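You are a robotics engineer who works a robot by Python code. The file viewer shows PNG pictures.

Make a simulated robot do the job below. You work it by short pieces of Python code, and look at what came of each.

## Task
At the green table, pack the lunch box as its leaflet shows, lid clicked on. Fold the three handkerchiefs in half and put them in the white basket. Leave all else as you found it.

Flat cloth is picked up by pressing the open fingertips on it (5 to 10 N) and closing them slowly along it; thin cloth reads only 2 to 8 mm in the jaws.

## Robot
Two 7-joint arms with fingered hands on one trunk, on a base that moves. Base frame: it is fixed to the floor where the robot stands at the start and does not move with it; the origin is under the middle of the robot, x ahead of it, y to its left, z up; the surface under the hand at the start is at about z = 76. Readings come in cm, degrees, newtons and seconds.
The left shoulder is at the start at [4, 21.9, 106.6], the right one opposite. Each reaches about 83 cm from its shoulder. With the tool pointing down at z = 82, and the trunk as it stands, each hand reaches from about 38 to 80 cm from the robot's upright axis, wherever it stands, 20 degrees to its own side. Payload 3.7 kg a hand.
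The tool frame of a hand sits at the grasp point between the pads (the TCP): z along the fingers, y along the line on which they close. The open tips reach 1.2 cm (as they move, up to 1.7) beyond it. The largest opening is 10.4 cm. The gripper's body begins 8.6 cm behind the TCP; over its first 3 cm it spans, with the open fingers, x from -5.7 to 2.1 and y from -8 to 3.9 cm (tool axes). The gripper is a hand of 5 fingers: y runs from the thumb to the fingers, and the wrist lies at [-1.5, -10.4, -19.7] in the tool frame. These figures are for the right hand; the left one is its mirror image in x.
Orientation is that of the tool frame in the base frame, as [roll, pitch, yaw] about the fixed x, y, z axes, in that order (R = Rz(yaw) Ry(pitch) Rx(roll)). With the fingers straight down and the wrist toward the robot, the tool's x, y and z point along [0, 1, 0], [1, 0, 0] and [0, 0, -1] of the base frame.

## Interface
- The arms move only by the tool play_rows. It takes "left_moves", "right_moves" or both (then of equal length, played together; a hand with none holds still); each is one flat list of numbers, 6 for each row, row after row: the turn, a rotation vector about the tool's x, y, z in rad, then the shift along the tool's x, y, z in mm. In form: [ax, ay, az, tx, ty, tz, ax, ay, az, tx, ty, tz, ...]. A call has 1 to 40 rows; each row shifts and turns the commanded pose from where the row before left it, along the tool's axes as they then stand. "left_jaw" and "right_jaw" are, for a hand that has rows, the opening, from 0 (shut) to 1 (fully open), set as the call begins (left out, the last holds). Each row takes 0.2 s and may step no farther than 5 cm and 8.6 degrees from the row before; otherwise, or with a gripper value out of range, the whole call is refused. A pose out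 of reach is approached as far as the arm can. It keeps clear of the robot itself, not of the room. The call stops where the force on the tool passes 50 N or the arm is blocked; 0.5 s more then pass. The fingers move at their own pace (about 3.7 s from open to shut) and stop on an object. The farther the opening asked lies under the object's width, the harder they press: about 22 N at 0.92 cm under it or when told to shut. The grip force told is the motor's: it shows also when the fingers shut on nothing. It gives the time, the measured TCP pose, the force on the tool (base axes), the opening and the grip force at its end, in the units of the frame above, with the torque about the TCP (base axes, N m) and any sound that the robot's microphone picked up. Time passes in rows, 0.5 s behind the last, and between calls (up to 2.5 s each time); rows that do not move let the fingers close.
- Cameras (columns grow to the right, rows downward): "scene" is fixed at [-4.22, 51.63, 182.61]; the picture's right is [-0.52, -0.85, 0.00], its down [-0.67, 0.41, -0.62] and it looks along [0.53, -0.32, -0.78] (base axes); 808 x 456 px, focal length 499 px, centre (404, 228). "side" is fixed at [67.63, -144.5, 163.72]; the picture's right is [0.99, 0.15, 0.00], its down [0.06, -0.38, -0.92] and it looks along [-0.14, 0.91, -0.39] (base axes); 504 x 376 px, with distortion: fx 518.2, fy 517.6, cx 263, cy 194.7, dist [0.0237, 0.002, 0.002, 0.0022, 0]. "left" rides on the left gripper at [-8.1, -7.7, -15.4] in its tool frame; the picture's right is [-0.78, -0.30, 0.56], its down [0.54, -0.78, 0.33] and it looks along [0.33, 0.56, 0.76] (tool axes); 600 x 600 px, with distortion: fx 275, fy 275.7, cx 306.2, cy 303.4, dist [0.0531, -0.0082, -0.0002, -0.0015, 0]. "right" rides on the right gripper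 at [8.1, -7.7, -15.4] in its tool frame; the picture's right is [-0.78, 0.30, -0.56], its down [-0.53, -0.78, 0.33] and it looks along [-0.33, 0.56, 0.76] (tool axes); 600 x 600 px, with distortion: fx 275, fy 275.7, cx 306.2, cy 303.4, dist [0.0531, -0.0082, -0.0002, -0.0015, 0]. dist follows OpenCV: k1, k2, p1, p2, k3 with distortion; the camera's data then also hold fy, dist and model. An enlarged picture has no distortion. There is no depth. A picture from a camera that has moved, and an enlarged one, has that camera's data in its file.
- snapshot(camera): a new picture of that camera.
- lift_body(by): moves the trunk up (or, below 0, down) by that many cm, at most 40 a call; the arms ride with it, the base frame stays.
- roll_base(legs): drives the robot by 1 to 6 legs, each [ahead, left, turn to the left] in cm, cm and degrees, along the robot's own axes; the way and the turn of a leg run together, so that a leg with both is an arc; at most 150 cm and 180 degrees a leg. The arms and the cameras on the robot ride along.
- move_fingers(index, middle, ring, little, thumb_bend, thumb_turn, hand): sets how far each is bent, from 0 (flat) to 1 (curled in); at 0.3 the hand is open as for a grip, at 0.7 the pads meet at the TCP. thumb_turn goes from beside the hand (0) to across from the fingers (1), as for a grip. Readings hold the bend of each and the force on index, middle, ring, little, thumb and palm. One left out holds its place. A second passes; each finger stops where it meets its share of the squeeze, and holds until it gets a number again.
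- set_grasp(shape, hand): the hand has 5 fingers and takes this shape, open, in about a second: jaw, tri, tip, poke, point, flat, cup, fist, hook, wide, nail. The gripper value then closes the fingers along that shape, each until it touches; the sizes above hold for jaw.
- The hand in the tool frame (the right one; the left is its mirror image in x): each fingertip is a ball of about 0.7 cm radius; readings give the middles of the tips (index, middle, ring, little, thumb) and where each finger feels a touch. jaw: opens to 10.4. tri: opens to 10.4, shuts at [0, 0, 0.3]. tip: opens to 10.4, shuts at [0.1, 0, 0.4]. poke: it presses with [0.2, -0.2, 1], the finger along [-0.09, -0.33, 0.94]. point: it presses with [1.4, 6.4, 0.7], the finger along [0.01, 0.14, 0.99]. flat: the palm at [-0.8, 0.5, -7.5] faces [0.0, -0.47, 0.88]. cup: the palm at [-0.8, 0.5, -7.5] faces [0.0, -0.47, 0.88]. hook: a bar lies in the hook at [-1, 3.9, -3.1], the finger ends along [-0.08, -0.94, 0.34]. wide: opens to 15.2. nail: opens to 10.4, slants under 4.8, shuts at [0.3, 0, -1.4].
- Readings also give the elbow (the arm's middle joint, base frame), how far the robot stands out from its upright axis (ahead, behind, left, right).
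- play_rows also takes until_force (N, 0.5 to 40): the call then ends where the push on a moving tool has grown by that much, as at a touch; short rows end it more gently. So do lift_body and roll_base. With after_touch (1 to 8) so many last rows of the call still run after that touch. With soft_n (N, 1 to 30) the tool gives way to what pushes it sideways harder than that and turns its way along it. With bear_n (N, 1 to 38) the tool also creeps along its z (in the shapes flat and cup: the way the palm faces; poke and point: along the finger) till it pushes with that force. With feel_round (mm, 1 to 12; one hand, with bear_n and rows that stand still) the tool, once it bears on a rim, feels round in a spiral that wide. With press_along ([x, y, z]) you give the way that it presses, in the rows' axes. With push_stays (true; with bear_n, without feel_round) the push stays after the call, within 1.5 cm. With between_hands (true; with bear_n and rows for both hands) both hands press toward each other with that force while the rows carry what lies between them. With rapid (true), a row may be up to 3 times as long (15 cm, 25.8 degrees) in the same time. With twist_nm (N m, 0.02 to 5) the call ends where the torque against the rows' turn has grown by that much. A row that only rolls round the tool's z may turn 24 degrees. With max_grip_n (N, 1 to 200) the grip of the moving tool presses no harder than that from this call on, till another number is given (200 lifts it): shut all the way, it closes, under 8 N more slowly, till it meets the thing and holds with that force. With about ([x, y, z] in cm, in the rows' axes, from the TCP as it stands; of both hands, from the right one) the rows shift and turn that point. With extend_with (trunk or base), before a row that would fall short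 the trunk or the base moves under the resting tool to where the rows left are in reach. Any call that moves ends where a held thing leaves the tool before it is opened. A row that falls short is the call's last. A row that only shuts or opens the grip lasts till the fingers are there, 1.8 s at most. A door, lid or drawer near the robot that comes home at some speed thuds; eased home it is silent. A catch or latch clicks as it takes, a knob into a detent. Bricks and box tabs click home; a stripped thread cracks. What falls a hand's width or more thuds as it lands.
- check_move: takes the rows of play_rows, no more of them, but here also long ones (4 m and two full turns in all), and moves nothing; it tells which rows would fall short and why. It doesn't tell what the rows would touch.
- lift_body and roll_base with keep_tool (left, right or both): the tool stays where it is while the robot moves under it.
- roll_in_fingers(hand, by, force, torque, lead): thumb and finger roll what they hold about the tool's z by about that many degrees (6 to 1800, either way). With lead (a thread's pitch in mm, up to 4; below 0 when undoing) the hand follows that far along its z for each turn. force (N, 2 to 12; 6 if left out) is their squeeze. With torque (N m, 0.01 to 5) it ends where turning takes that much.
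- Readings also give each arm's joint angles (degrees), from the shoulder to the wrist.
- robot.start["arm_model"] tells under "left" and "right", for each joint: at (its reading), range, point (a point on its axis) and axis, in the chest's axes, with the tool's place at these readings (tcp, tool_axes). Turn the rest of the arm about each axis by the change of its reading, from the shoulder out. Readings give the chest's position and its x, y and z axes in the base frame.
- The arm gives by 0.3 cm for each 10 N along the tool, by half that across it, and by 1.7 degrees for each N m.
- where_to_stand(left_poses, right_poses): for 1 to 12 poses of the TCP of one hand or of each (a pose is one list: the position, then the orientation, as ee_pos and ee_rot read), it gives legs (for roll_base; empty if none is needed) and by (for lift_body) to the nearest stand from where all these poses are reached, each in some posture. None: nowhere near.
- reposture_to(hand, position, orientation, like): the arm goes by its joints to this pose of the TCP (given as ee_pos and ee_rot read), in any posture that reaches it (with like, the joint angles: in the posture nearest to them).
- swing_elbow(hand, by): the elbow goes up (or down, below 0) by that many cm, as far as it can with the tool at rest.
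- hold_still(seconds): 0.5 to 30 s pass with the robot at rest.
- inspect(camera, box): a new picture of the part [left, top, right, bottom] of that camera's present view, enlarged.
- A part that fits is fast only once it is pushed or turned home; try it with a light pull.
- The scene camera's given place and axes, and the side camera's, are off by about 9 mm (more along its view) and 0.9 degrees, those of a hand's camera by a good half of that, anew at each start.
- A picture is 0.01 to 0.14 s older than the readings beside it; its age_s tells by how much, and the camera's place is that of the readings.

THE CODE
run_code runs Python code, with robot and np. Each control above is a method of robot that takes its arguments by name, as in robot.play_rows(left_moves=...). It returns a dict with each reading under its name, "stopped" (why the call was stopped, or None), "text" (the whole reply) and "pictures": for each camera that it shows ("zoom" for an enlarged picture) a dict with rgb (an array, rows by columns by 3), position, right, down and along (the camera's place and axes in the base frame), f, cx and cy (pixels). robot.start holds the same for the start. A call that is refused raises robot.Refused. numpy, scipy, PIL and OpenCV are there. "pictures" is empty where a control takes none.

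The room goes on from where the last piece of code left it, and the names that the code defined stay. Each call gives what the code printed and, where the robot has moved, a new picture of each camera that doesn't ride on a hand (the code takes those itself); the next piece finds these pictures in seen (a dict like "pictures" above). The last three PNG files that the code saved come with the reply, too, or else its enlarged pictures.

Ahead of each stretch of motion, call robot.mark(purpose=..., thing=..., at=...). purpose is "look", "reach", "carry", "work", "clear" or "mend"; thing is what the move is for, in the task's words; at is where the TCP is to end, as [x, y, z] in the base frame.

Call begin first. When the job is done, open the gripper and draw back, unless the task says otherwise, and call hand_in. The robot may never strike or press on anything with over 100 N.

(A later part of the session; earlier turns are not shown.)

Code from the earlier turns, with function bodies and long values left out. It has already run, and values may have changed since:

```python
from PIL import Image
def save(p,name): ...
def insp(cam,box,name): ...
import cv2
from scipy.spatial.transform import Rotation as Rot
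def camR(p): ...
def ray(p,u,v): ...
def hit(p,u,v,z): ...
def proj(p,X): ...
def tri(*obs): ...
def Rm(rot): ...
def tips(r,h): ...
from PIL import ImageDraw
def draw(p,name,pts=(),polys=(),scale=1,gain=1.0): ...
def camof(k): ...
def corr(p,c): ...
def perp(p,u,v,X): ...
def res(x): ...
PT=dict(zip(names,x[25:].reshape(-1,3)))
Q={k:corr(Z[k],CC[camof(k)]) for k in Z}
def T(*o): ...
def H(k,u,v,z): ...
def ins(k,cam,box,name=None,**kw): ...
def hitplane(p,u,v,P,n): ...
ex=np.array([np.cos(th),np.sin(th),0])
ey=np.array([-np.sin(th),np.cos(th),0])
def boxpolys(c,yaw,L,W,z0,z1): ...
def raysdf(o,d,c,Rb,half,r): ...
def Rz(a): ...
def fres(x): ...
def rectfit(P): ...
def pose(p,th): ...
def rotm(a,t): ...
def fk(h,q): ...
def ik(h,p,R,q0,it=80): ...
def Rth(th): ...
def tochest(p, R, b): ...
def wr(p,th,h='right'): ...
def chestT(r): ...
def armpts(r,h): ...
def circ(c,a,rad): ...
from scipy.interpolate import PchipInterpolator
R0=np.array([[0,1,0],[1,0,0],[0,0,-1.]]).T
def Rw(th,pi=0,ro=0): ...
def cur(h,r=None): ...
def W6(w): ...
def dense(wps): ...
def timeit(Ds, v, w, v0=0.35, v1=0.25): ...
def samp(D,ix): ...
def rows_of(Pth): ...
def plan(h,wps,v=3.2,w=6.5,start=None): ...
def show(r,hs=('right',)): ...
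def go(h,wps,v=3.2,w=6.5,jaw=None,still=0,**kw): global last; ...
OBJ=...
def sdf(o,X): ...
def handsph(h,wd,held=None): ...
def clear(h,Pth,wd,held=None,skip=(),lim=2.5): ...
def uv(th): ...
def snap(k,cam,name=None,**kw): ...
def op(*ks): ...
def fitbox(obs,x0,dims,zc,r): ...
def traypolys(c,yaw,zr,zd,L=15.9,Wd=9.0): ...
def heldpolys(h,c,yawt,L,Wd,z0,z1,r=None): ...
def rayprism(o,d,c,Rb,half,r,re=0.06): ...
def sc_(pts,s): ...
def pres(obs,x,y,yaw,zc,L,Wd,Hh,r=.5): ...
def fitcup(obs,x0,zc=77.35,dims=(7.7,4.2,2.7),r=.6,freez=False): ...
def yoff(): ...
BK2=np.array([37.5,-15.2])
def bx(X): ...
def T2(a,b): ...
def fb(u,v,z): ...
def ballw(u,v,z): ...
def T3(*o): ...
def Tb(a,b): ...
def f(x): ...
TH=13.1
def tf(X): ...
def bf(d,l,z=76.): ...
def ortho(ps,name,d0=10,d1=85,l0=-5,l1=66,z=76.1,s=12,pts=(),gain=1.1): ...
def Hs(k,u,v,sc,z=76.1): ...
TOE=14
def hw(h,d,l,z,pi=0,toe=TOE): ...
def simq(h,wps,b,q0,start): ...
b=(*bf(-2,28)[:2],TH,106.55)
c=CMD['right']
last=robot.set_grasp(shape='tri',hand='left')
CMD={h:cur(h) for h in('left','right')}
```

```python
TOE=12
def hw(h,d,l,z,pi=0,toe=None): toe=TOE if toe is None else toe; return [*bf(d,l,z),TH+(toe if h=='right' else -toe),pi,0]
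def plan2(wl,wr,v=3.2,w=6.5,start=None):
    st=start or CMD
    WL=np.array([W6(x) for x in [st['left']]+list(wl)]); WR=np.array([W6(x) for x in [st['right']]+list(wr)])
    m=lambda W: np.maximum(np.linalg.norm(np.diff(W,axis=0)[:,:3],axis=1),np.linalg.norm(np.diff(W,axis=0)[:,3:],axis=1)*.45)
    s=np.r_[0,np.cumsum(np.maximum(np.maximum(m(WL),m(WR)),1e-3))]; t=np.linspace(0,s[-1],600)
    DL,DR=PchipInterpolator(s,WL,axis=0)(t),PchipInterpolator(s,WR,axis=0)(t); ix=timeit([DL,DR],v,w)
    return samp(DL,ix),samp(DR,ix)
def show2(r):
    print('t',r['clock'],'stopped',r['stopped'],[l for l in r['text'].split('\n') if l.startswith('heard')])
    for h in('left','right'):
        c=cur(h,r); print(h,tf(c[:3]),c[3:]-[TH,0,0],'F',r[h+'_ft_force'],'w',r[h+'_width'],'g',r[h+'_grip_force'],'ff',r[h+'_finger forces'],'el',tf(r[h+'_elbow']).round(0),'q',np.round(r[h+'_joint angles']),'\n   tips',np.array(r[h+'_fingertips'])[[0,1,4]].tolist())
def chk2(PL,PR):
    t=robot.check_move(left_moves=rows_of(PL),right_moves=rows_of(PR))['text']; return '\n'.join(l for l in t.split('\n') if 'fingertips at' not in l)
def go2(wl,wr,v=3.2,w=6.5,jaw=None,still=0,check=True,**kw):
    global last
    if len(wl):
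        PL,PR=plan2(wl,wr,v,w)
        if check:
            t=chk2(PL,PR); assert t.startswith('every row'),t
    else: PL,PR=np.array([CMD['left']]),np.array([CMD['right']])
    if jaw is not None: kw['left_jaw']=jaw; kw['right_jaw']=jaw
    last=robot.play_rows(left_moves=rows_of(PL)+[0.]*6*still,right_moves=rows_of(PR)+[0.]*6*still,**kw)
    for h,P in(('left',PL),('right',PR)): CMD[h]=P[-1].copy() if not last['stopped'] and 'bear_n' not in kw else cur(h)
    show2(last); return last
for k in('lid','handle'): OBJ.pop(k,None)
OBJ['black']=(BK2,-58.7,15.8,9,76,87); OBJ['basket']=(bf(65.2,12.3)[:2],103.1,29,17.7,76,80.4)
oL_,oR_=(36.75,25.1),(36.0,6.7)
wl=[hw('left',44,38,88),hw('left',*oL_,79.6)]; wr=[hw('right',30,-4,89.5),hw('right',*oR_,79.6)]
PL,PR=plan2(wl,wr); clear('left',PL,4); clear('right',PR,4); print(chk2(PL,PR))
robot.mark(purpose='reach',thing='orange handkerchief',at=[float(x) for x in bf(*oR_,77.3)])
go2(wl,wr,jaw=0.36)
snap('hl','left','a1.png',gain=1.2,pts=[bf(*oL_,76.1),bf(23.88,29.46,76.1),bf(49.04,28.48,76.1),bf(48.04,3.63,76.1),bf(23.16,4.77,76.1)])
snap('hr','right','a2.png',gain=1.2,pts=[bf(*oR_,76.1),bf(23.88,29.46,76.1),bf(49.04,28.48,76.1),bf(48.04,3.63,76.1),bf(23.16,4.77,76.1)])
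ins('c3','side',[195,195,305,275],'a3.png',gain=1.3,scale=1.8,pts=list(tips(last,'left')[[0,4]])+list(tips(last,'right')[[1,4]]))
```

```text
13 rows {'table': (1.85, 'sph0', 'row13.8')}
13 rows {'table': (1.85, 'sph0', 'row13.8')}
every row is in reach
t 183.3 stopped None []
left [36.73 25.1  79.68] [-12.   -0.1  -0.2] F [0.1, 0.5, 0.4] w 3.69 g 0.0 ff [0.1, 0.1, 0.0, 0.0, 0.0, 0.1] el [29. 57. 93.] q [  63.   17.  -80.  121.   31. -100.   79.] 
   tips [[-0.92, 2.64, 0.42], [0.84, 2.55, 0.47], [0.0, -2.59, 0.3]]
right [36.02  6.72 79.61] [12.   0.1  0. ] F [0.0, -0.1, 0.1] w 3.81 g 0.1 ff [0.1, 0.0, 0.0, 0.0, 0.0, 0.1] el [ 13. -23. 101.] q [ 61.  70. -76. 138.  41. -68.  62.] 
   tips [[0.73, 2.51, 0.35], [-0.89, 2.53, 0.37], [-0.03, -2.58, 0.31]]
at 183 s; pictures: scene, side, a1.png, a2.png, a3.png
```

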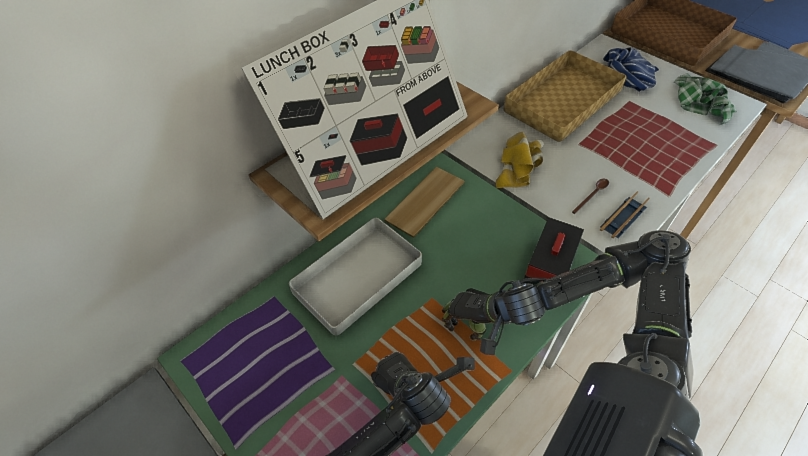

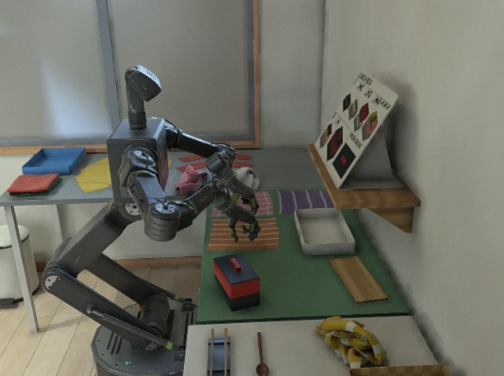

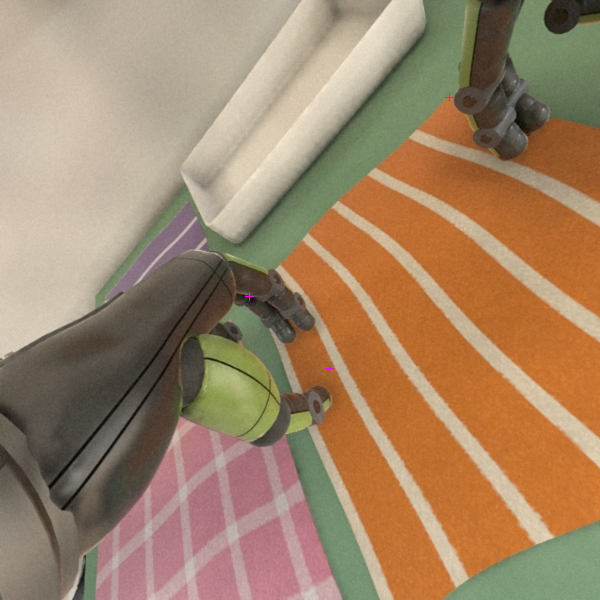

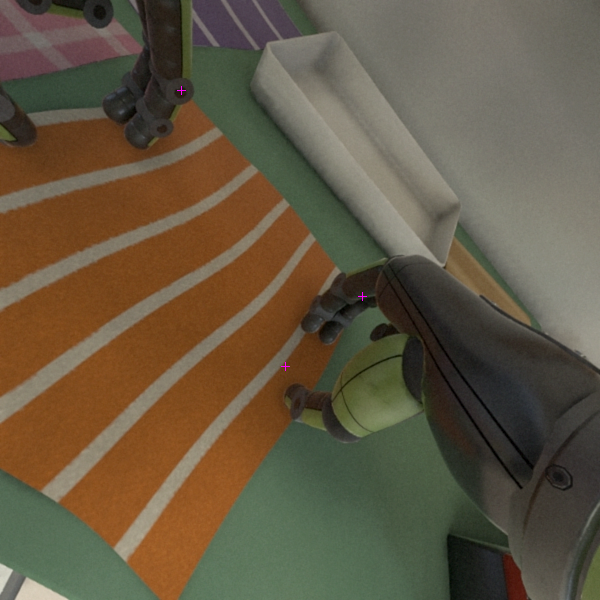

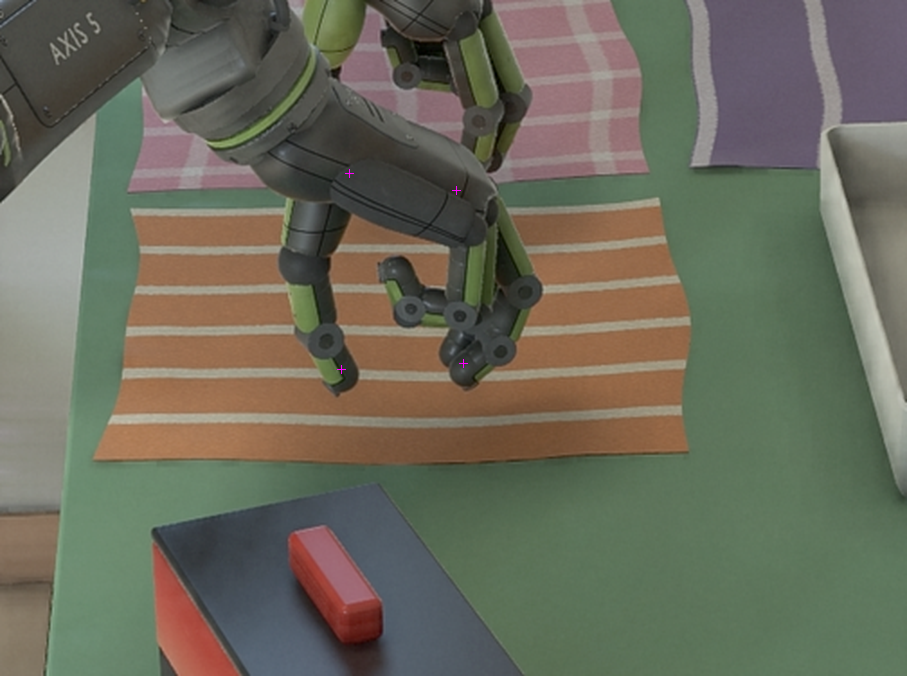

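```python
go2([hw('left',*oL_,77.7)],[hw('right',*oR_,77.7)],v=1.0,still=5,bear_n=6)
print(last.get('left_touch'),last.get('right_touch'))
```

```text
t 185.3 stopped None []
left [36.78 25.12 77.06] [-11.9  -0.   -0.3] F [-0.5, 1.0, 5.2] w 3.81 g 0.0 ff [0.0, 0.0, 0.0, 0.0, 0.0, 0.1] el [29. 58. 92.] q [ 60.  18. -82. 119.  27. -96.  79.] 
   tips [[-0.92, 2.64, 0.42], [0.71, 2.58, 0.42], [0.01, -2.64, 0.23]]
right [36.03  6.74 77.42] [11.9  0.3 -0. ] F [1.0, -0.7, 4.6] w 3.69 g 0.1 ff [0.1, 0.0, 0.1, 0.0, 0.1, 0.0] el [ 13. -23. 100.] q [ 57.  70. -77. 137.  36. -66.  63.] 
   tips [[0.86, 2.65, 0.36], [-0.88, 2.48, 0.34], [-0.03, -2.58, 0.31]]
None None
at 185 s; pictures: scene, side
```

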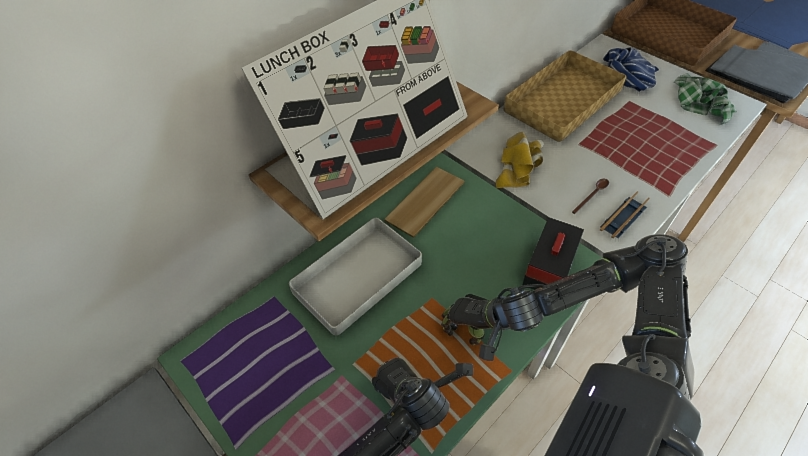

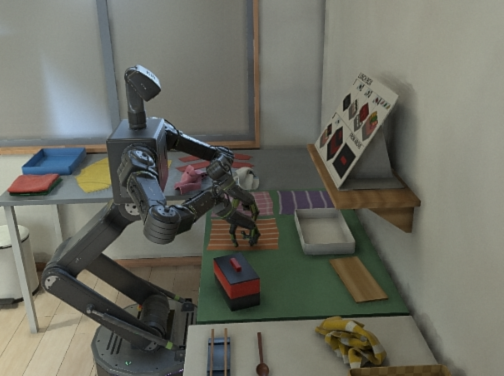

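```python
def cop(h):
    R=Rm(last[h+'_ee_rot']); F=R.T@np.array(last.get(h+'_mean force',last[h+'_ft_force'])); M=R.T@np.array(last[h+'_moment'])
    return F,M
for h in('left','right'): print(h,cop(h))
ins('hl','left',[240,280,400,440],'a1.png',gain=1.3)
ins('hr','right',[220,280,380,440],'a2.png',gain=1.3)
ins('c3','side',[215,215,275,260],'a3.png',gain=1.3,scale=1.6)
```

```text
left (array([ 1.01, -0.24, -7.16]), array([ 0.05, -0.04,  0.02]))
right (array([-1.18,  0.16, -8.27]), array([0.03, 0.  , 0.  ]))
at 185 s; pictures: a1.png, a2.png, a3.png
```

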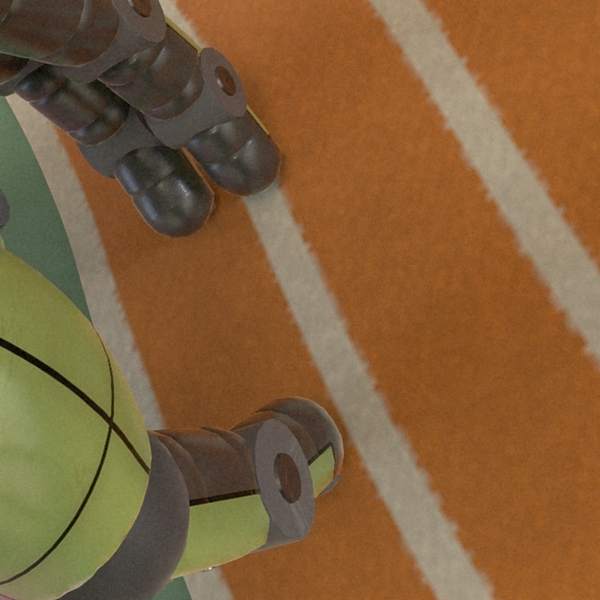

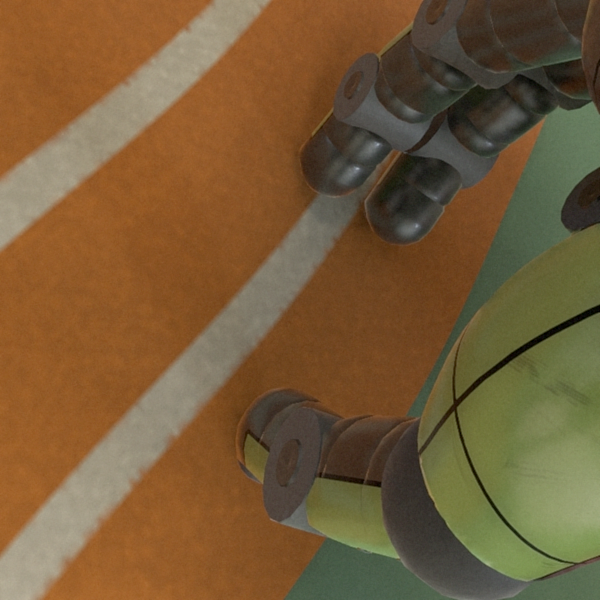

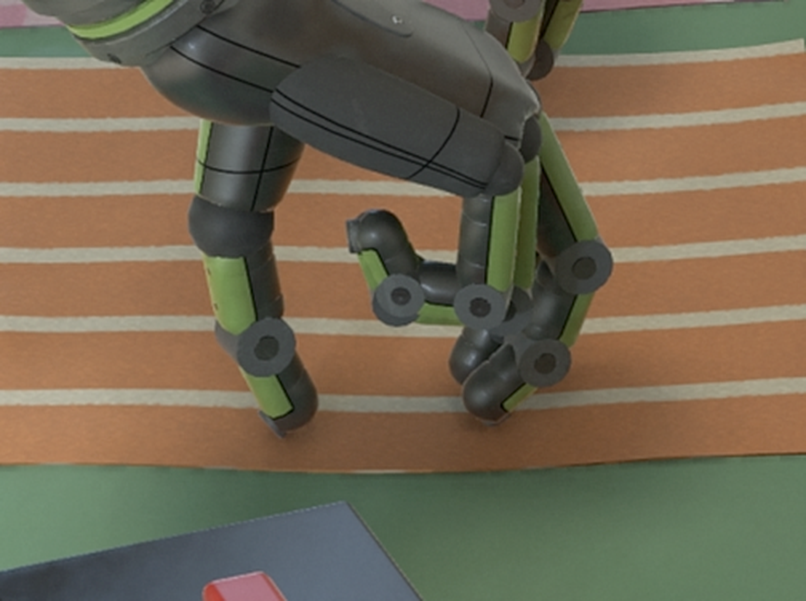

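```python
robot.mark(purpose='work',thing='orange handkerchief (pinch its midline)',at=[float(x) for x in bf(*oR_,77.3)])
go2([],[],jaw=0.0,still=9,bear_n=7,max_grip_n=20)
ins('hl','left',[200,240,440,480],'a1.png',gain=1.3)
ins('hr','right',[180,240,420,480],'a2.png',gain=1.3)
ins('c3','side',[200,205,290,265],'a3.png',gain=1.3,scale=1.8)
```

```text
t 188.2 stopped stopped in row 1 (right hand): the held thing left the tool; the commanded pose is now the measured one []
left [36.7  25.04 77.1 ] [-12.    0.1  -0.4] F [-1.5, 0.8, 6.1] w 0.0 g 0.1 ff [0.0, 0.0, 0.1, 0.0, 3.1, 0.1] el [29. 58. 92.] q [ 60.  18. -82. 120.  27. -96.  79.] 
   tips [[-0.9, 0.06, 0.34], [0.77, -0.11, 0.35], [0.02, -0.88, 0.28]]
right [35.92  6.76 77.41] [12.   0.2  0.1] F [-1.6, -0.4, 5.4] w 0.0 g 0.0 ff [0.0, 0.0, 0.1, 0.1, 0.0, 0.1] el [ 13. -23. 100.] q [ 57.  70. -77. 137.  37. -66.  63.] 
   tips [[0.9, 0.12, 0.42], [-0.89, -0.07, 0.34], [0.04, -0.92, 0.34]]
at 188 s; pictures: scene, side, a1.png, a2.png, a3.png
```

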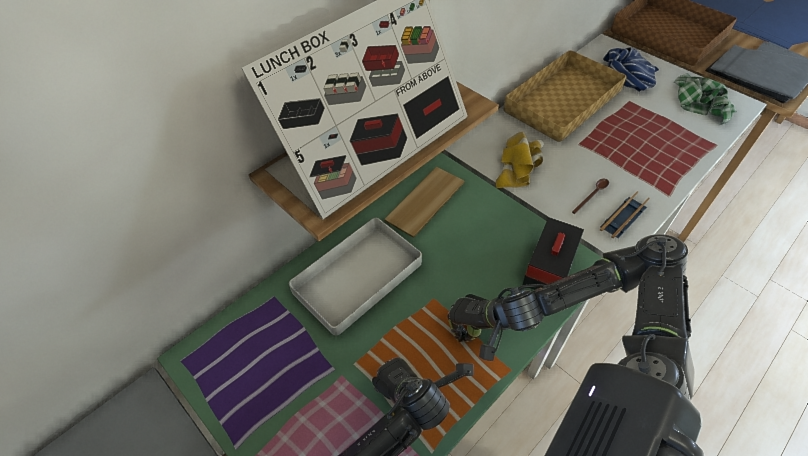

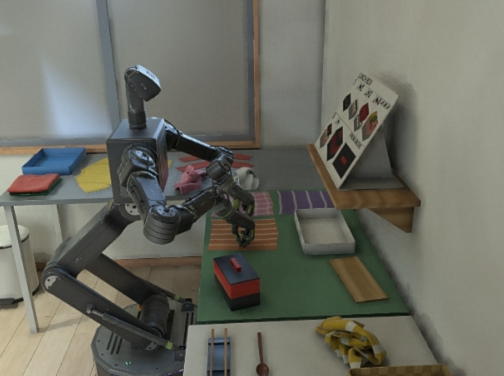

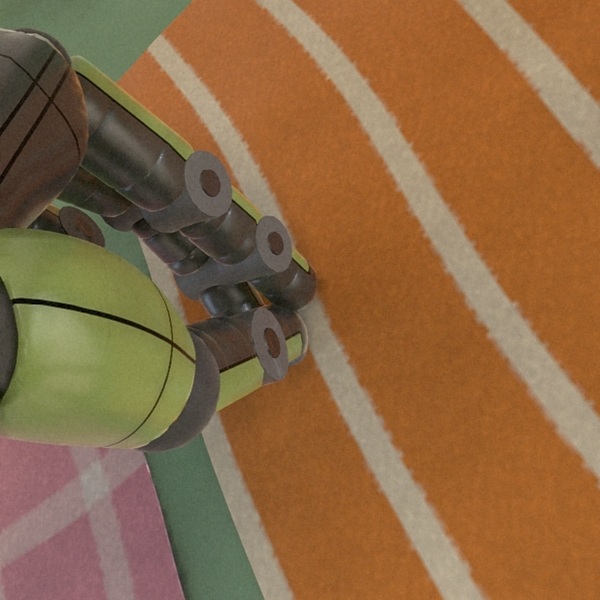

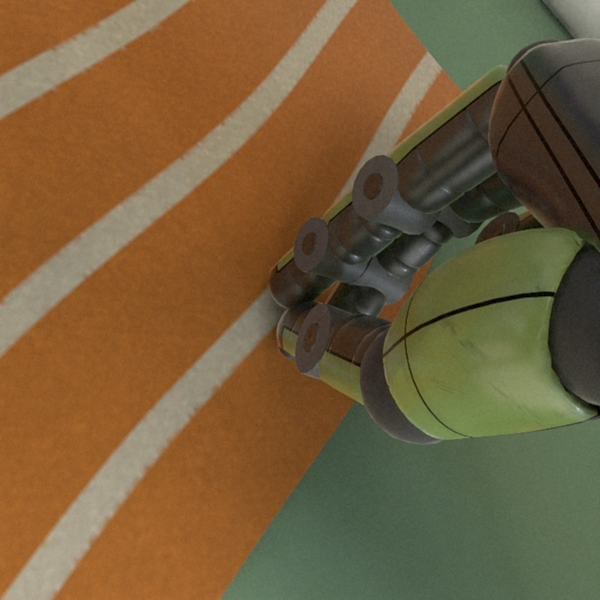

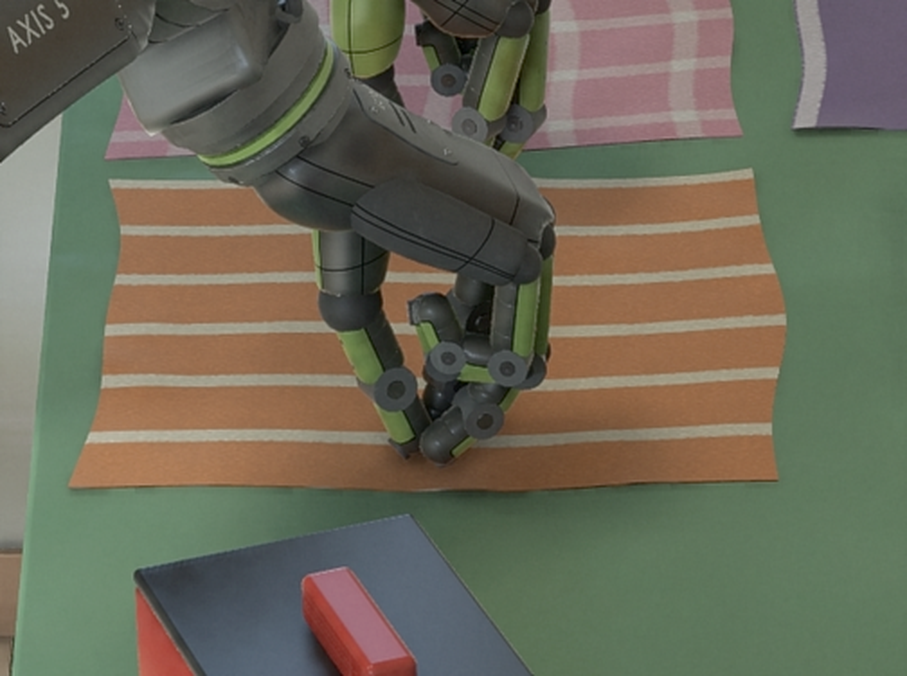

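```python
print('side corners NR,FR,NL,FL',[Hs('c3',*p,1.8) for p in[(68,488),(779,481),(109,179),(753,169)]])
ins('c1','scene',[340,280,530,456],'a1.png',gain=1.2,scale=1.5)
ins('c4','side',[228,232,262,256],'a2.png',gain=1.4,scale=1.8)
print(last['text'])
```

```text
side corners NR,FR,NL,FL [array([23.09,  4.71]), array([47.65,  3.4 ]), array([23.78, 29.55]), array([48.87, 28.58])]
clock: 188.2
left_ee_pos: [30.07, 32.71, 77.1]
left_ee_rot: [179.9, 0.4, 91.1]
left_ft_force: [-1.5, 0.8, 6.1]
left_moment: [-0.06, 0.14, -0.05]
left_width: 0.0
left_grip_force: 0.1
left_shape: tri
left_bend: [0.71, 0.72, 0.95, 0.96, 0.7, 1.0]
left_finger forces: [0.0, 0.0, 0.1, 0.0, 3.1, 0.1]
left_fingertips: [[-0.9, 0.06, 0.34], [0.77, -0.11, 0.35], [2.56, -0.67, -5.4], [3.58, -0.84, -6.22], [0.02, -0.88, 0.28]]
left_touch: [-, -, -, -, [-0.26, -0.91, 0.8]]
left_joint angles: [60.1, 17.6, -81.8, 119.5, 27.0, -96.4, 78.8]
left_elbow: [14.7, 62.69, 91.5]
right_ee_pos: [33.45, 14.72, 77.41]
right_ee_rot: [179.8, -0.1, 115.1]
right_ft_force: [-1.6, -0.4, 5.4]
right_moment: [0.01, 0.06, 0.01]
right_width: 0.0
right_grip_force: 0.0
right_shape: tri
right_bend: [0.71, 0.72, 0.95, 0.96, 0.7, 1.0]
right_finger forces: [0.0, 0.0, 0.1, 0.1, 0.0, 0.1]
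right_fingertips: [[0.9, 0.12, 0.42], [-0.89, -0.07, 0.34], [-2.55, -0.62, -5.59], [-3.61, -0.81, -6.24], [0.04, -0.92, 0.34]]
right_joint angles: [57.2, 69.5, -77.1, 136.7, 36.7, -66.0, 62.9]
right_elbow: [17.5, -19.39, 100.0]
left joints allow a turn about the tool's z of: [240.0, -90.0]
right joints allow a turn about the tool's z of: [100.0, -230.0]
trunk travel left (down, up): [-30.3, 16.8]
robot x, y, heading: [-8.78, 26.61, 13.4]
stands out: [44.0, 40.0, 36.0, 58.0]
chest position: [-8.66, 26.73, 106.55]
chest axes: [[0.9741, 0.2262, 0.0001], [-0.2262, 0.9741, 0.0011], [0.0002, -0.0011, 1.0]]
stopped in row 1 (right hand): the held thing left the tool; the commanded pose is now the measured one
at 188 s; pictures: a1.png, a2.png
```

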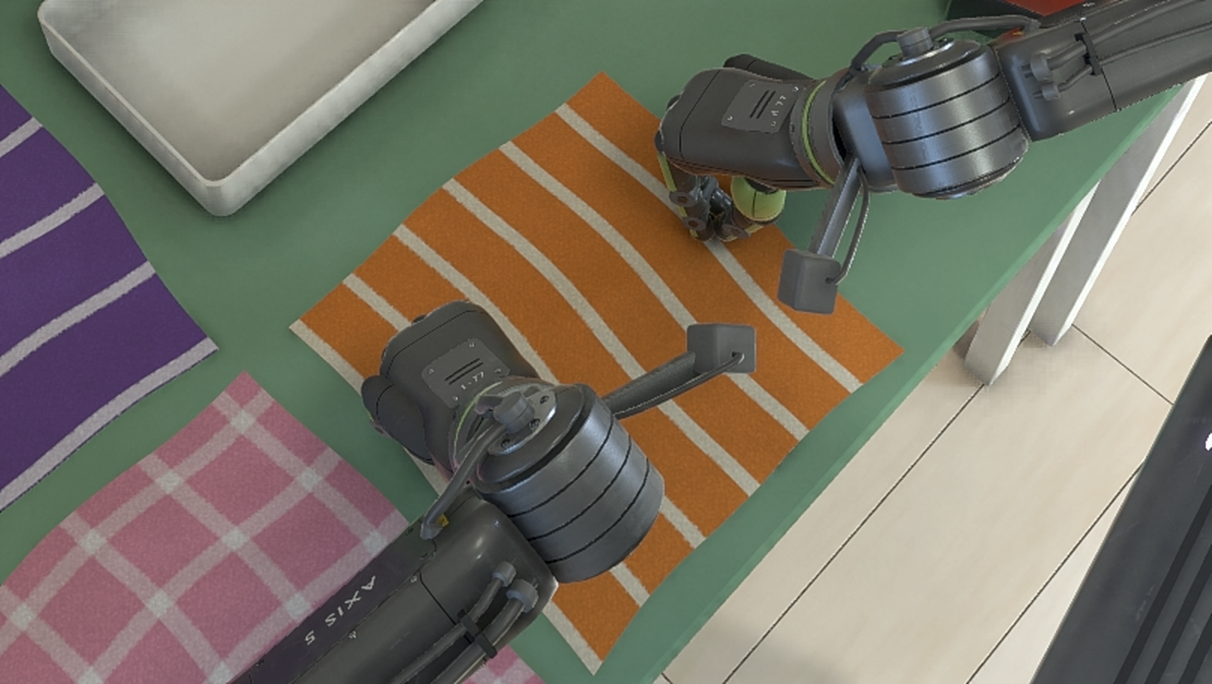

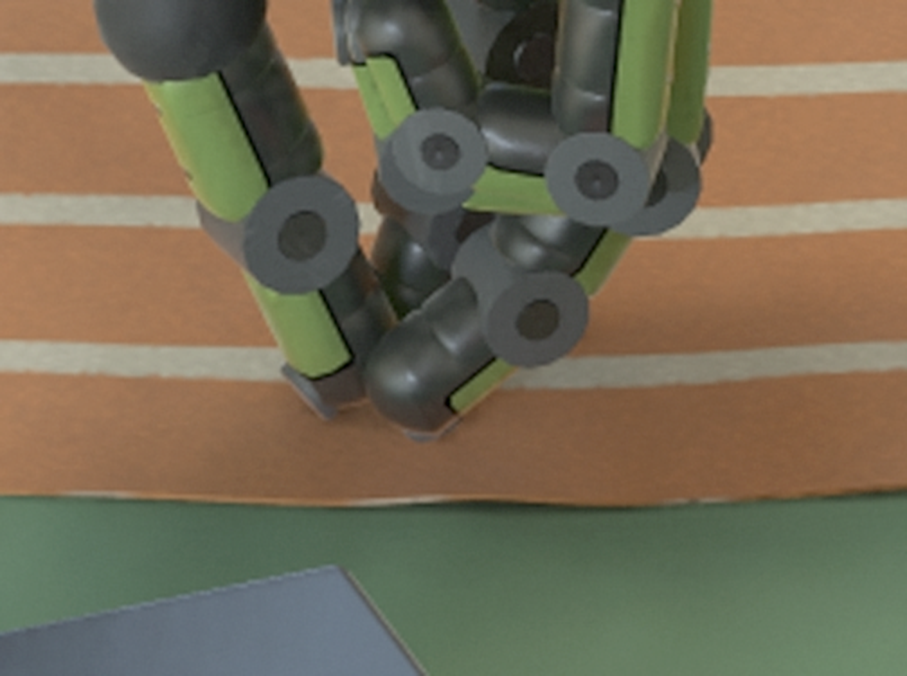

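```python
robot.mark(purpose='mend',thing='orange handkerchief (pinch missed; open wide and press again)',at=[float(x) for x in bf(*oR_,77.3)])
oL_,oR_=(36.65,25.1),(35.8,6.7)
go2([hw('left',*oL_,78.4)],[hw('right',*oR_,78.7)],v=1.0,check=False)
go2([],[],jaw=0.97,still=9)
go2([hw('left',*oL_,77.5)],[hw('right',*oR_,77.8)],v=1.0,still=5,bear_n=7)
for h in('left','right'): print(h,cop(h))
ins('c4','side',[222,226,272,262],'a2.png',gain=1.4,scale=1.8)
```

```text
t 189.3 stopped None []
left [36.82 25.12 78.23] [-12.    0.1  -0.3] F [0.4, 0.5, 0.0] w 0.0 g 11.3 ff [0.1, 0.0, 0.1, 0.1, 0.1, 0.0] el [29. 58. 92.] q [ 61.  18. -80. 120.  28. -98.  78.] 
   tips [[-0.99, 0.44, 0.37], [0.9, 0.23, 0.31], [-0.15, -0.47, 0.24]]
right [35.93  6.69 78.46] [12.   0.1  0. ] F [0.2, -0.1, -0.2] w 0.0 g 11.7 ff [0.0, 0.0, 0.0, 0.1, 0.0, 0.0] el [ 13. -23. 100.] q [ 58.  70. -76. 138.  39. -67.  62.] 
   tips [[0.85, 0.48, 0.48], [-0.89, -0.02, 0.29], [0.24, -0.37, 0.29]]
t 191.9 stopped None []
left [36.81 25.12 78.21] [-12.    0.1  -0.3] F [0.2, 0.4, 0.0] w 10.11 g 0.1 ff [0.0, 0.0, 0.0, 0.0, 0.1, 0.0] el [29. 58. 92.] q [ 61.  18. -80. 120.  28. -98.  78.] 
   tips [[-0.88, 5.65, 0.32], [0.86, 5.78, 0.38], [-0.06, -5.75, 0.21]]
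right [35.95  6.68 78.51] [12.   0.1  0. ] F [0.2, -0.4, -0.1] w 9.7 g 0.1 ff [0.1, 0.1, 0.1, 0.0, 0.1, 0.0] el [ 13. -23. 100.] q [ 58.  70. -76. 138.  39. -67.  62.] 
   tips [[0.78, 5.32, 0.53], [-0.89, 5.8, 0.42], [0.02, -5.86, 0.15]]
t 193.9 stopped None []
left [36.77 25.11 76.98] [-11.9   0.6   0. ] F [0.3, 1.4, 6.1] w 9.73 g 0.0 ff [0.1, 0.0, 0.0, 0.0, 0.0, 0.1] el [28. 58. 91.] q [ 60.  18. -82. 120.  26. -97.  79.] 
   tips [[-0.93, 5.77, 0.39], [0.86, 5.78, 0.38], [-0.06, -5.75, 0.21]]
right [35.94  6.69 77.27] [11.9  1.  -0.1] F [0.0, -1.5, 7.3] w 9.95 g 0.2 ff [0.0, 0.1, 0.0, 0.0, 0.0, 0.0] el [ 13. -23. 100.] q [ 56.  70. -77. 137.  35. -66.  64.] 
   tips [[0.97, 5.85, 0.28], [-0.91, 5.72, 0.32], [0.02, -5.86, 0.15]]
left (array([ 1.08,  0.32, -7.65]), array([-0.25,  0.02, -0.03]))
right (array([-0.84, -0.82, -7.81]), array([-0.24, -0.05,  0.05]))
at 194 s; pictures: scene, side, a2.png
```

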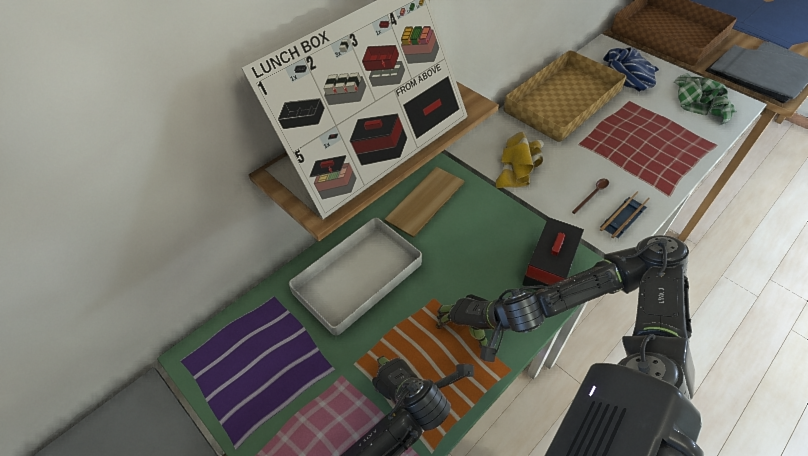

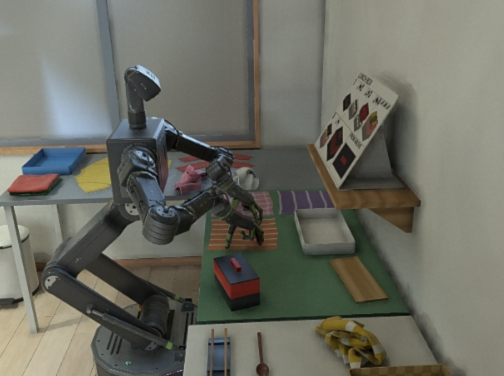

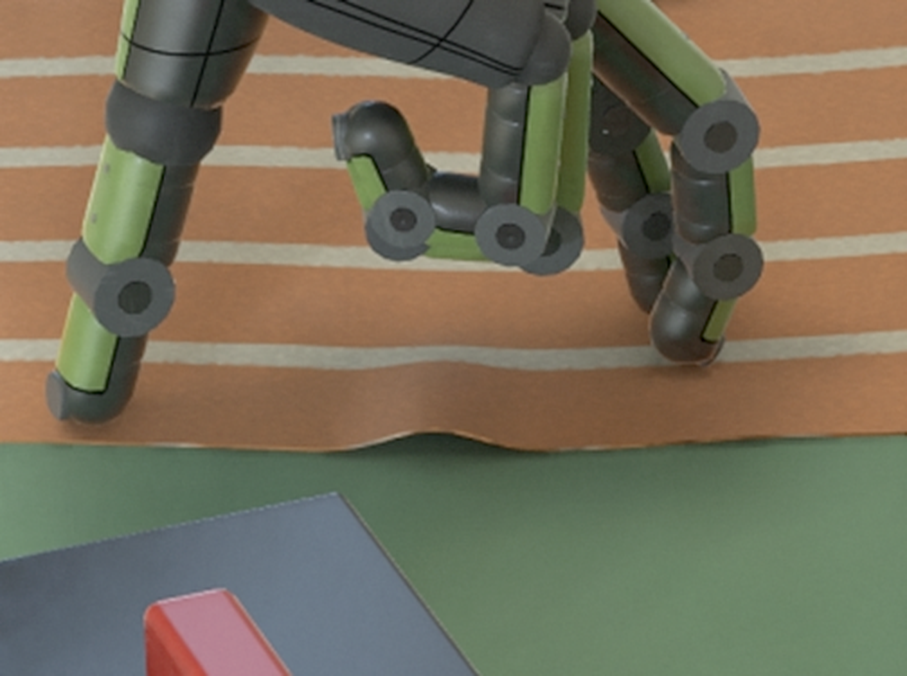

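```python
robot.mark(purpose='work',thing='orange handkerchief (pinch its midline)',at=[float(x) for x in bf(*oR_,77.3)])
def pitchrow(h,deg): return rows_of(np.array([[0,0,0,0,0,0],[0,0,0,0,deg,0.]]))
rw=pitchrow('right',0.7)
last=robot.play_rows(left_moves=rw+[0.]*12,right_moves=rw+[0.]*12,left_jaw=0.55,right_jaw=0.55,bear_n=7); show2(last); CMD={h:cur(h) for h in CMD}
for h in('left','right'): print(h,cop(h))
ins('c4','side',[205,212,285,268],'a2.png',gain=1.4,scale=1.8)
ins('c1','scene',[340,280,530,456],'a1.png',gain=1.2)
```

```text
t 195.0 stopped None []
left [36.44 25.08 77.09] [-12.1   0.6  -0. ] F [-4.7, 0.7, 9.8] w 6.79 g 19.9 ff [0.0, 0.0, 0.0, 0.0, 0.1, 0.0] el [28. 58. 91.] q [ 60.  18. -82. 120.  26. -97.  79.] 
   tips [[-0.88, 3.29, 0.36], [0.92, 3.84, 0.39], [0.06, -4.26, 0.43]]
right [35.51  6.73 77.39] [12.   0.5  0.1] F [-7.7, -3.7, 12.8] w 6.26 g 20.3 ff [0.0, 0.0, 0.0, 0.0, 0.0, 0.0] el [ 12. -23. 100.] q [ 56.  70. -77. 137.  36. -66.  63.] 
   tips [[0.82, 2.76, 0.28], [-0.91, 3.96, 0.3], [-0.05, -4.08, 0.29]]
left (array([ 0.27, -0.65, -7.89]), array([ 0.41, -0.07,  0.03]))
right (array([  0.  ,  -3.01, -10.06]), array([ 0.64,  0.03, -0.02]))
at 195 s; pictures: scene, side, a2.png, a1.png
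```

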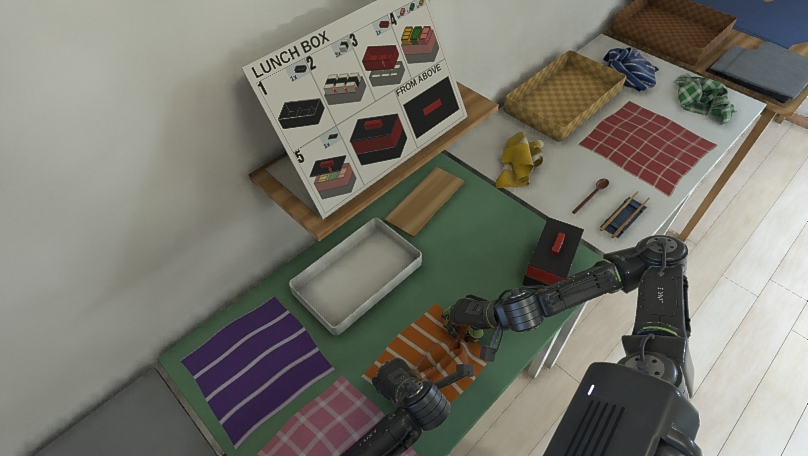

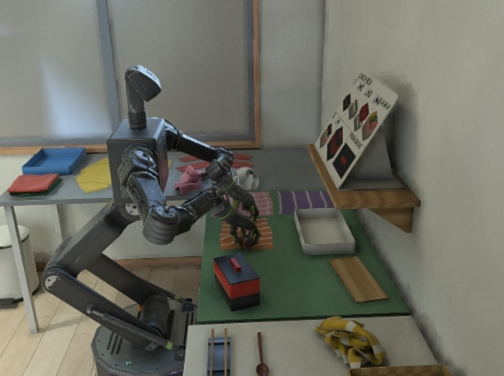

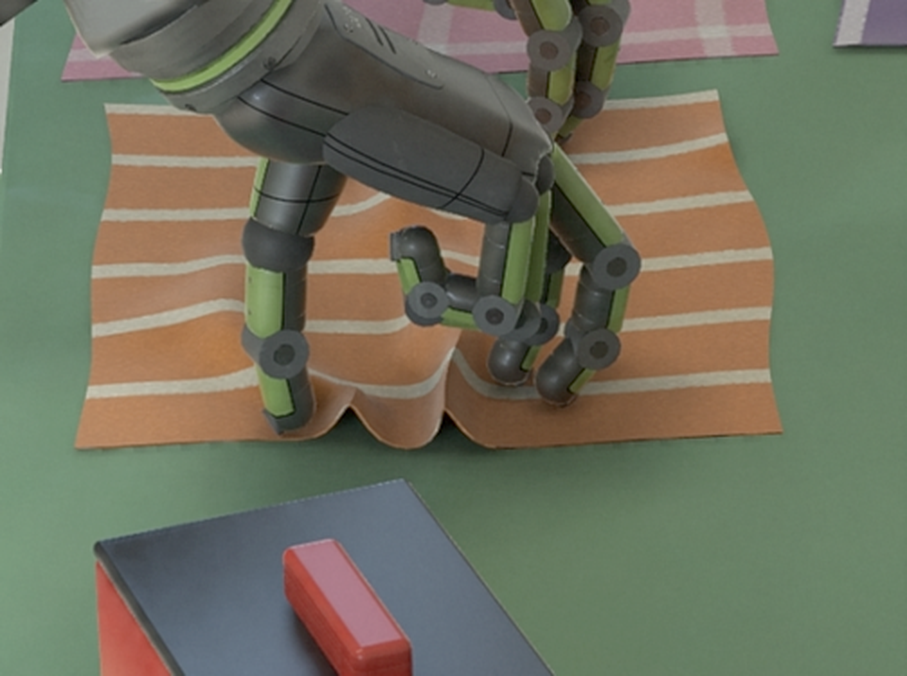

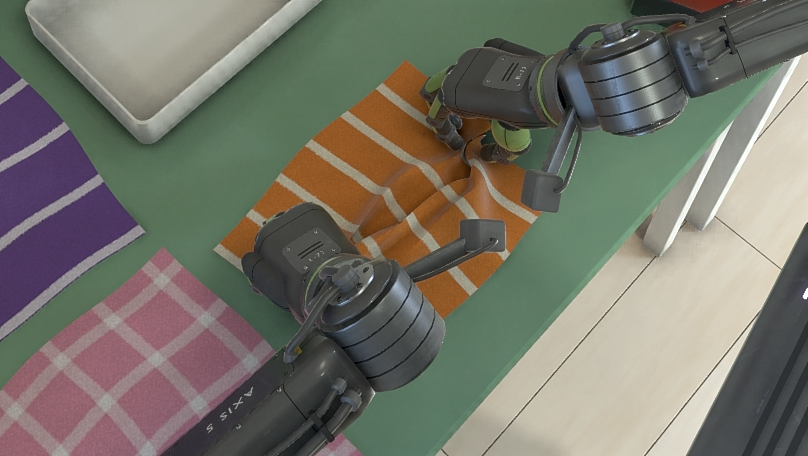

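```python
ins('c4','side',[218,236,276,256],'a2.png',gain=1.4,scale=2.2)
ins('hl','left',[230,130,600,500],'a1.png',gain=1.3,scale=1.4)
ins('hr','right',[20,130,390,500],'a3.png',gain=1.3,scale=1.4)
```

```text
at 196 s; pictures: a2.png, a1.png, a3.png
```

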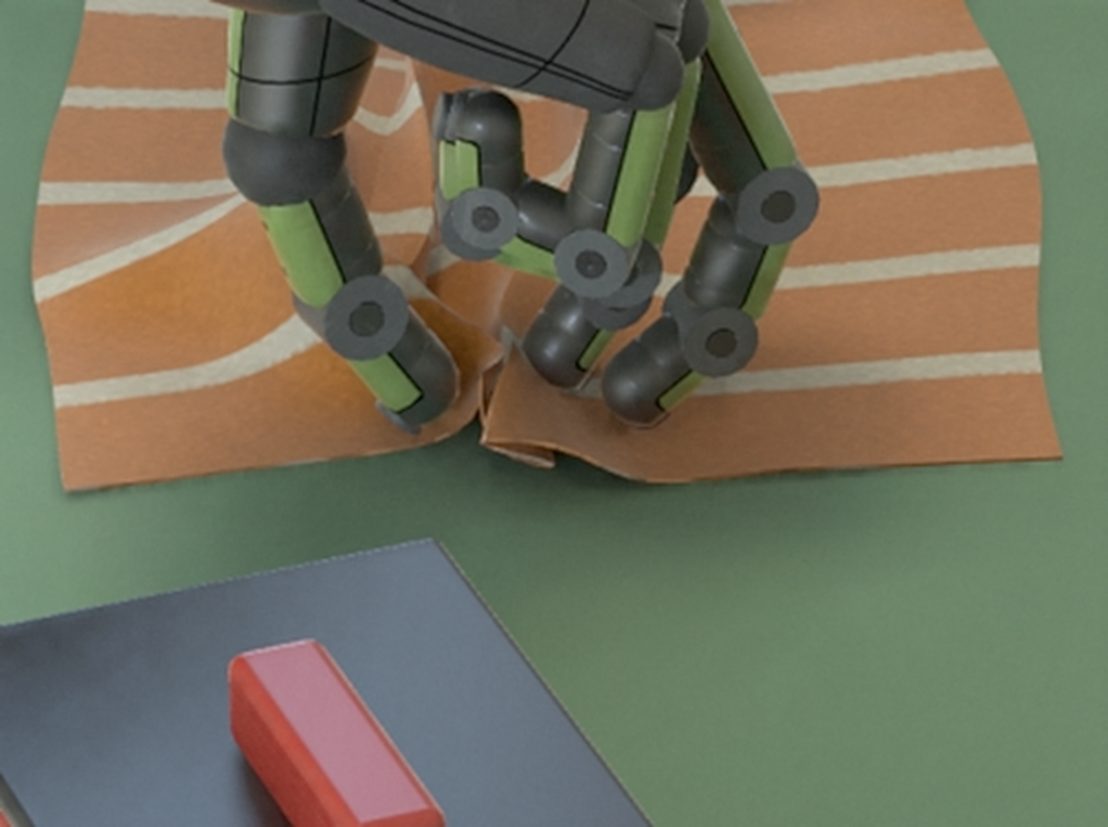

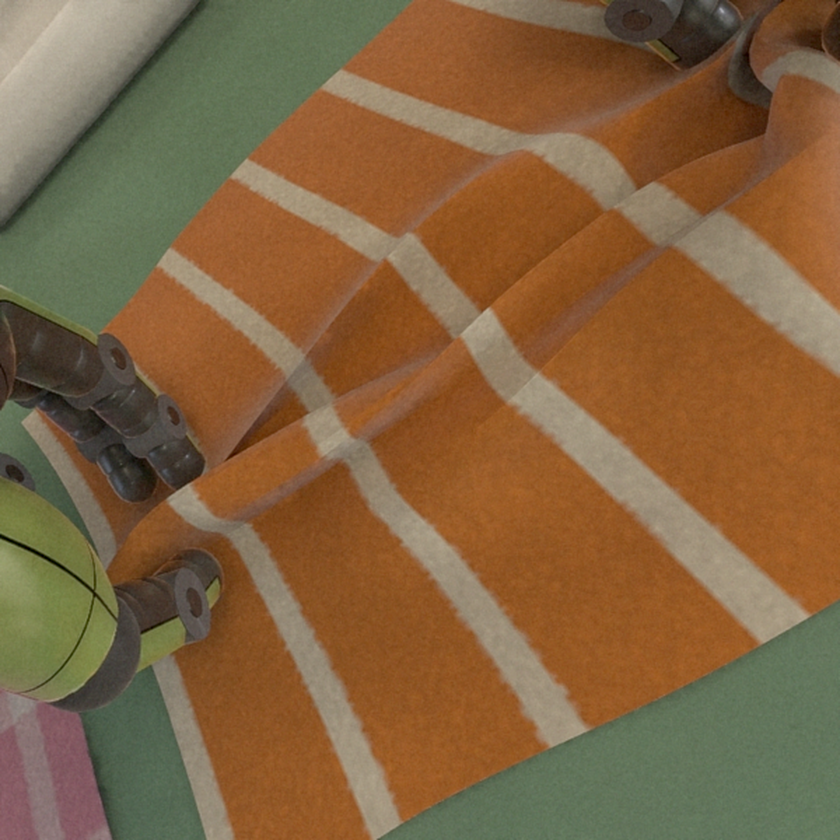

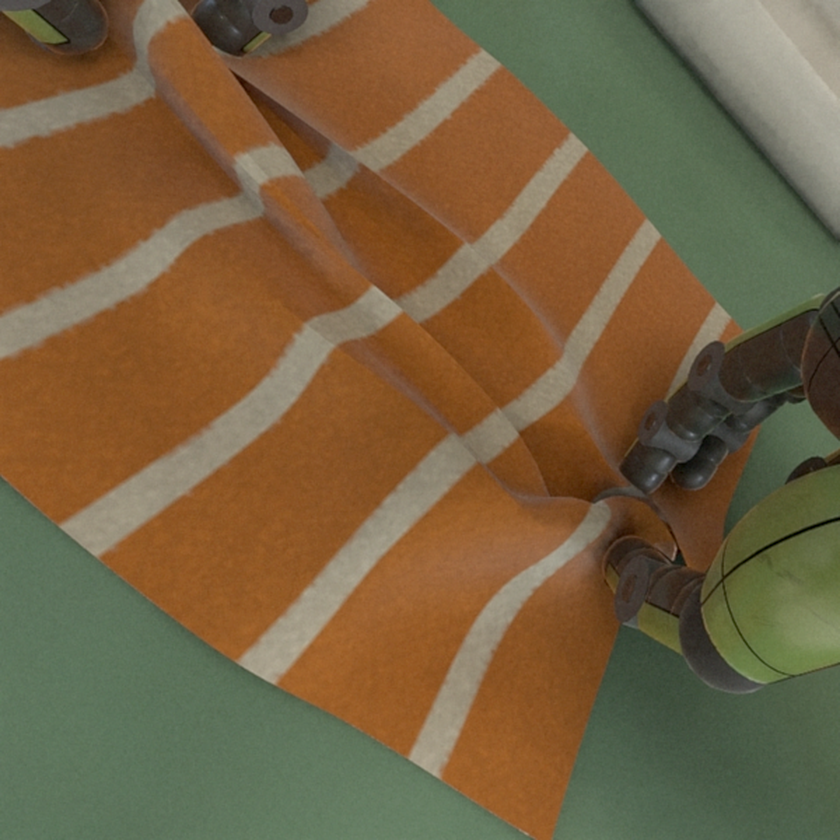

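```python
r=robot.snapshot(camera='side'); print(r['text'][:1500] if 'right_width' in r else r.keys())
if 'right_width' in r: last=r; show2(r)
P=[Hs('c4',*p,2.2) for p in[(63,490),(420,447),(650,482),(1062,457)]]; print(P)
Ln=P[0][1]
for p in[(485,410),(483,440),(553,465),(490,370)]:
    X=hitplane(Q['c4'],*sc_([p],2.2)[0],bf(30,3.8),ey); print(p,tf(X))
ins('c1','scene',[340,280,530,456],'a1.png',gain=1.2); ortho([Q['c1']],'a1.png',d0=18,d1=55,l0=-3,l1=36,s=20);
```

```text
dict_keys(['stopped', 'text', 'taken', 'pictures'])
[array([28.16,  4.21]), array([34.68,  5.36]), array([38.83,  3.72]), array([46.38,  4.11])]
(485, 410) [35.86  3.8  77.66]
(483, 440) [35.81  3.8  77.04]
(553, 465) [37.07  3.8  76.48]
(490, 370) [35.96  3.8  78.47]
at 196 s; pictures: a1.png
```

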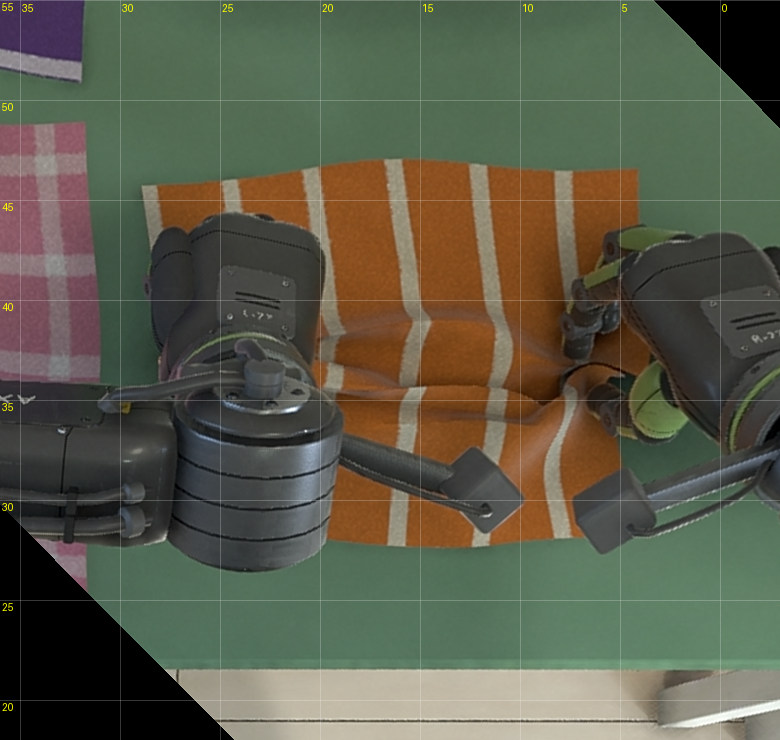

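```python
robot.mark(purpose='mend',thing='orange handkerchief (smooth out the double pleat)',at=[float(x) for x in bf(*oR_,77.3)])
rw=pitchrow('right',-0.7)
last=robot.play_rows(left_moves=rw+[0.]*6*9,right_moves=rw+[0.]*6*9,left_jaw=1.0,right_jaw=1.0,bear_n=5,max_grip_n=200); show2(last); CMD={h:cur(h) for h in CMD}
for h in('left','right'): print(h,cop(h))
ins('c4','side',[205,212,285,268],'a2.png',gain=1.4,scale=1.8)
ins('c1','scene',[340,280,530,456]); ortho([Q['c1']],'a1.png',d0=18,d1=55,l0=-3,l1=36,s=20);
```

```text
t 198.3 stopped None []
left [36.73 25.03 76.95] [-12.    0.9   0. ] F [-1.6, -0.1, 6.0] w 9.64 g 0.0 ff [0.0, 0.0, 0.1, 0.0, 0.0, 0.0] el [28. 58. 91.] q [ 60.  18. -82. 120.  26. -97.  79.] 
   tips [[-0.87, 5.93, 0.3], [0.86, 6.08, 0.44], [0.0, -5.89, 0.12]]
right [35.89  6.72 77.23] [11.9  0.9  0. ] F [-0.2, 0.0, 5.0] w 10.23 g 0.1 ff [0.0, 0.0, 0.0, 0.1, 0.1, 0.0] el [ 13. -23. 100.] q [ 56.  70. -77. 137.  35. -66.  63.] 
   tips [[0.88, 5.86, 0.35], [-0.85, 6.25, 0.33], [0.0, -6.04, 0.1]]
left (array([ 0.28, -2.93, -6.28]), array([-0.3 , -0.04,  0.07]))
right (array([ 0.17, -2.01, -6.2 ]), array([-0.26, -0.02, -0.01]))
at 199 s; pictures: scene, side, a2.png, a1.png
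```

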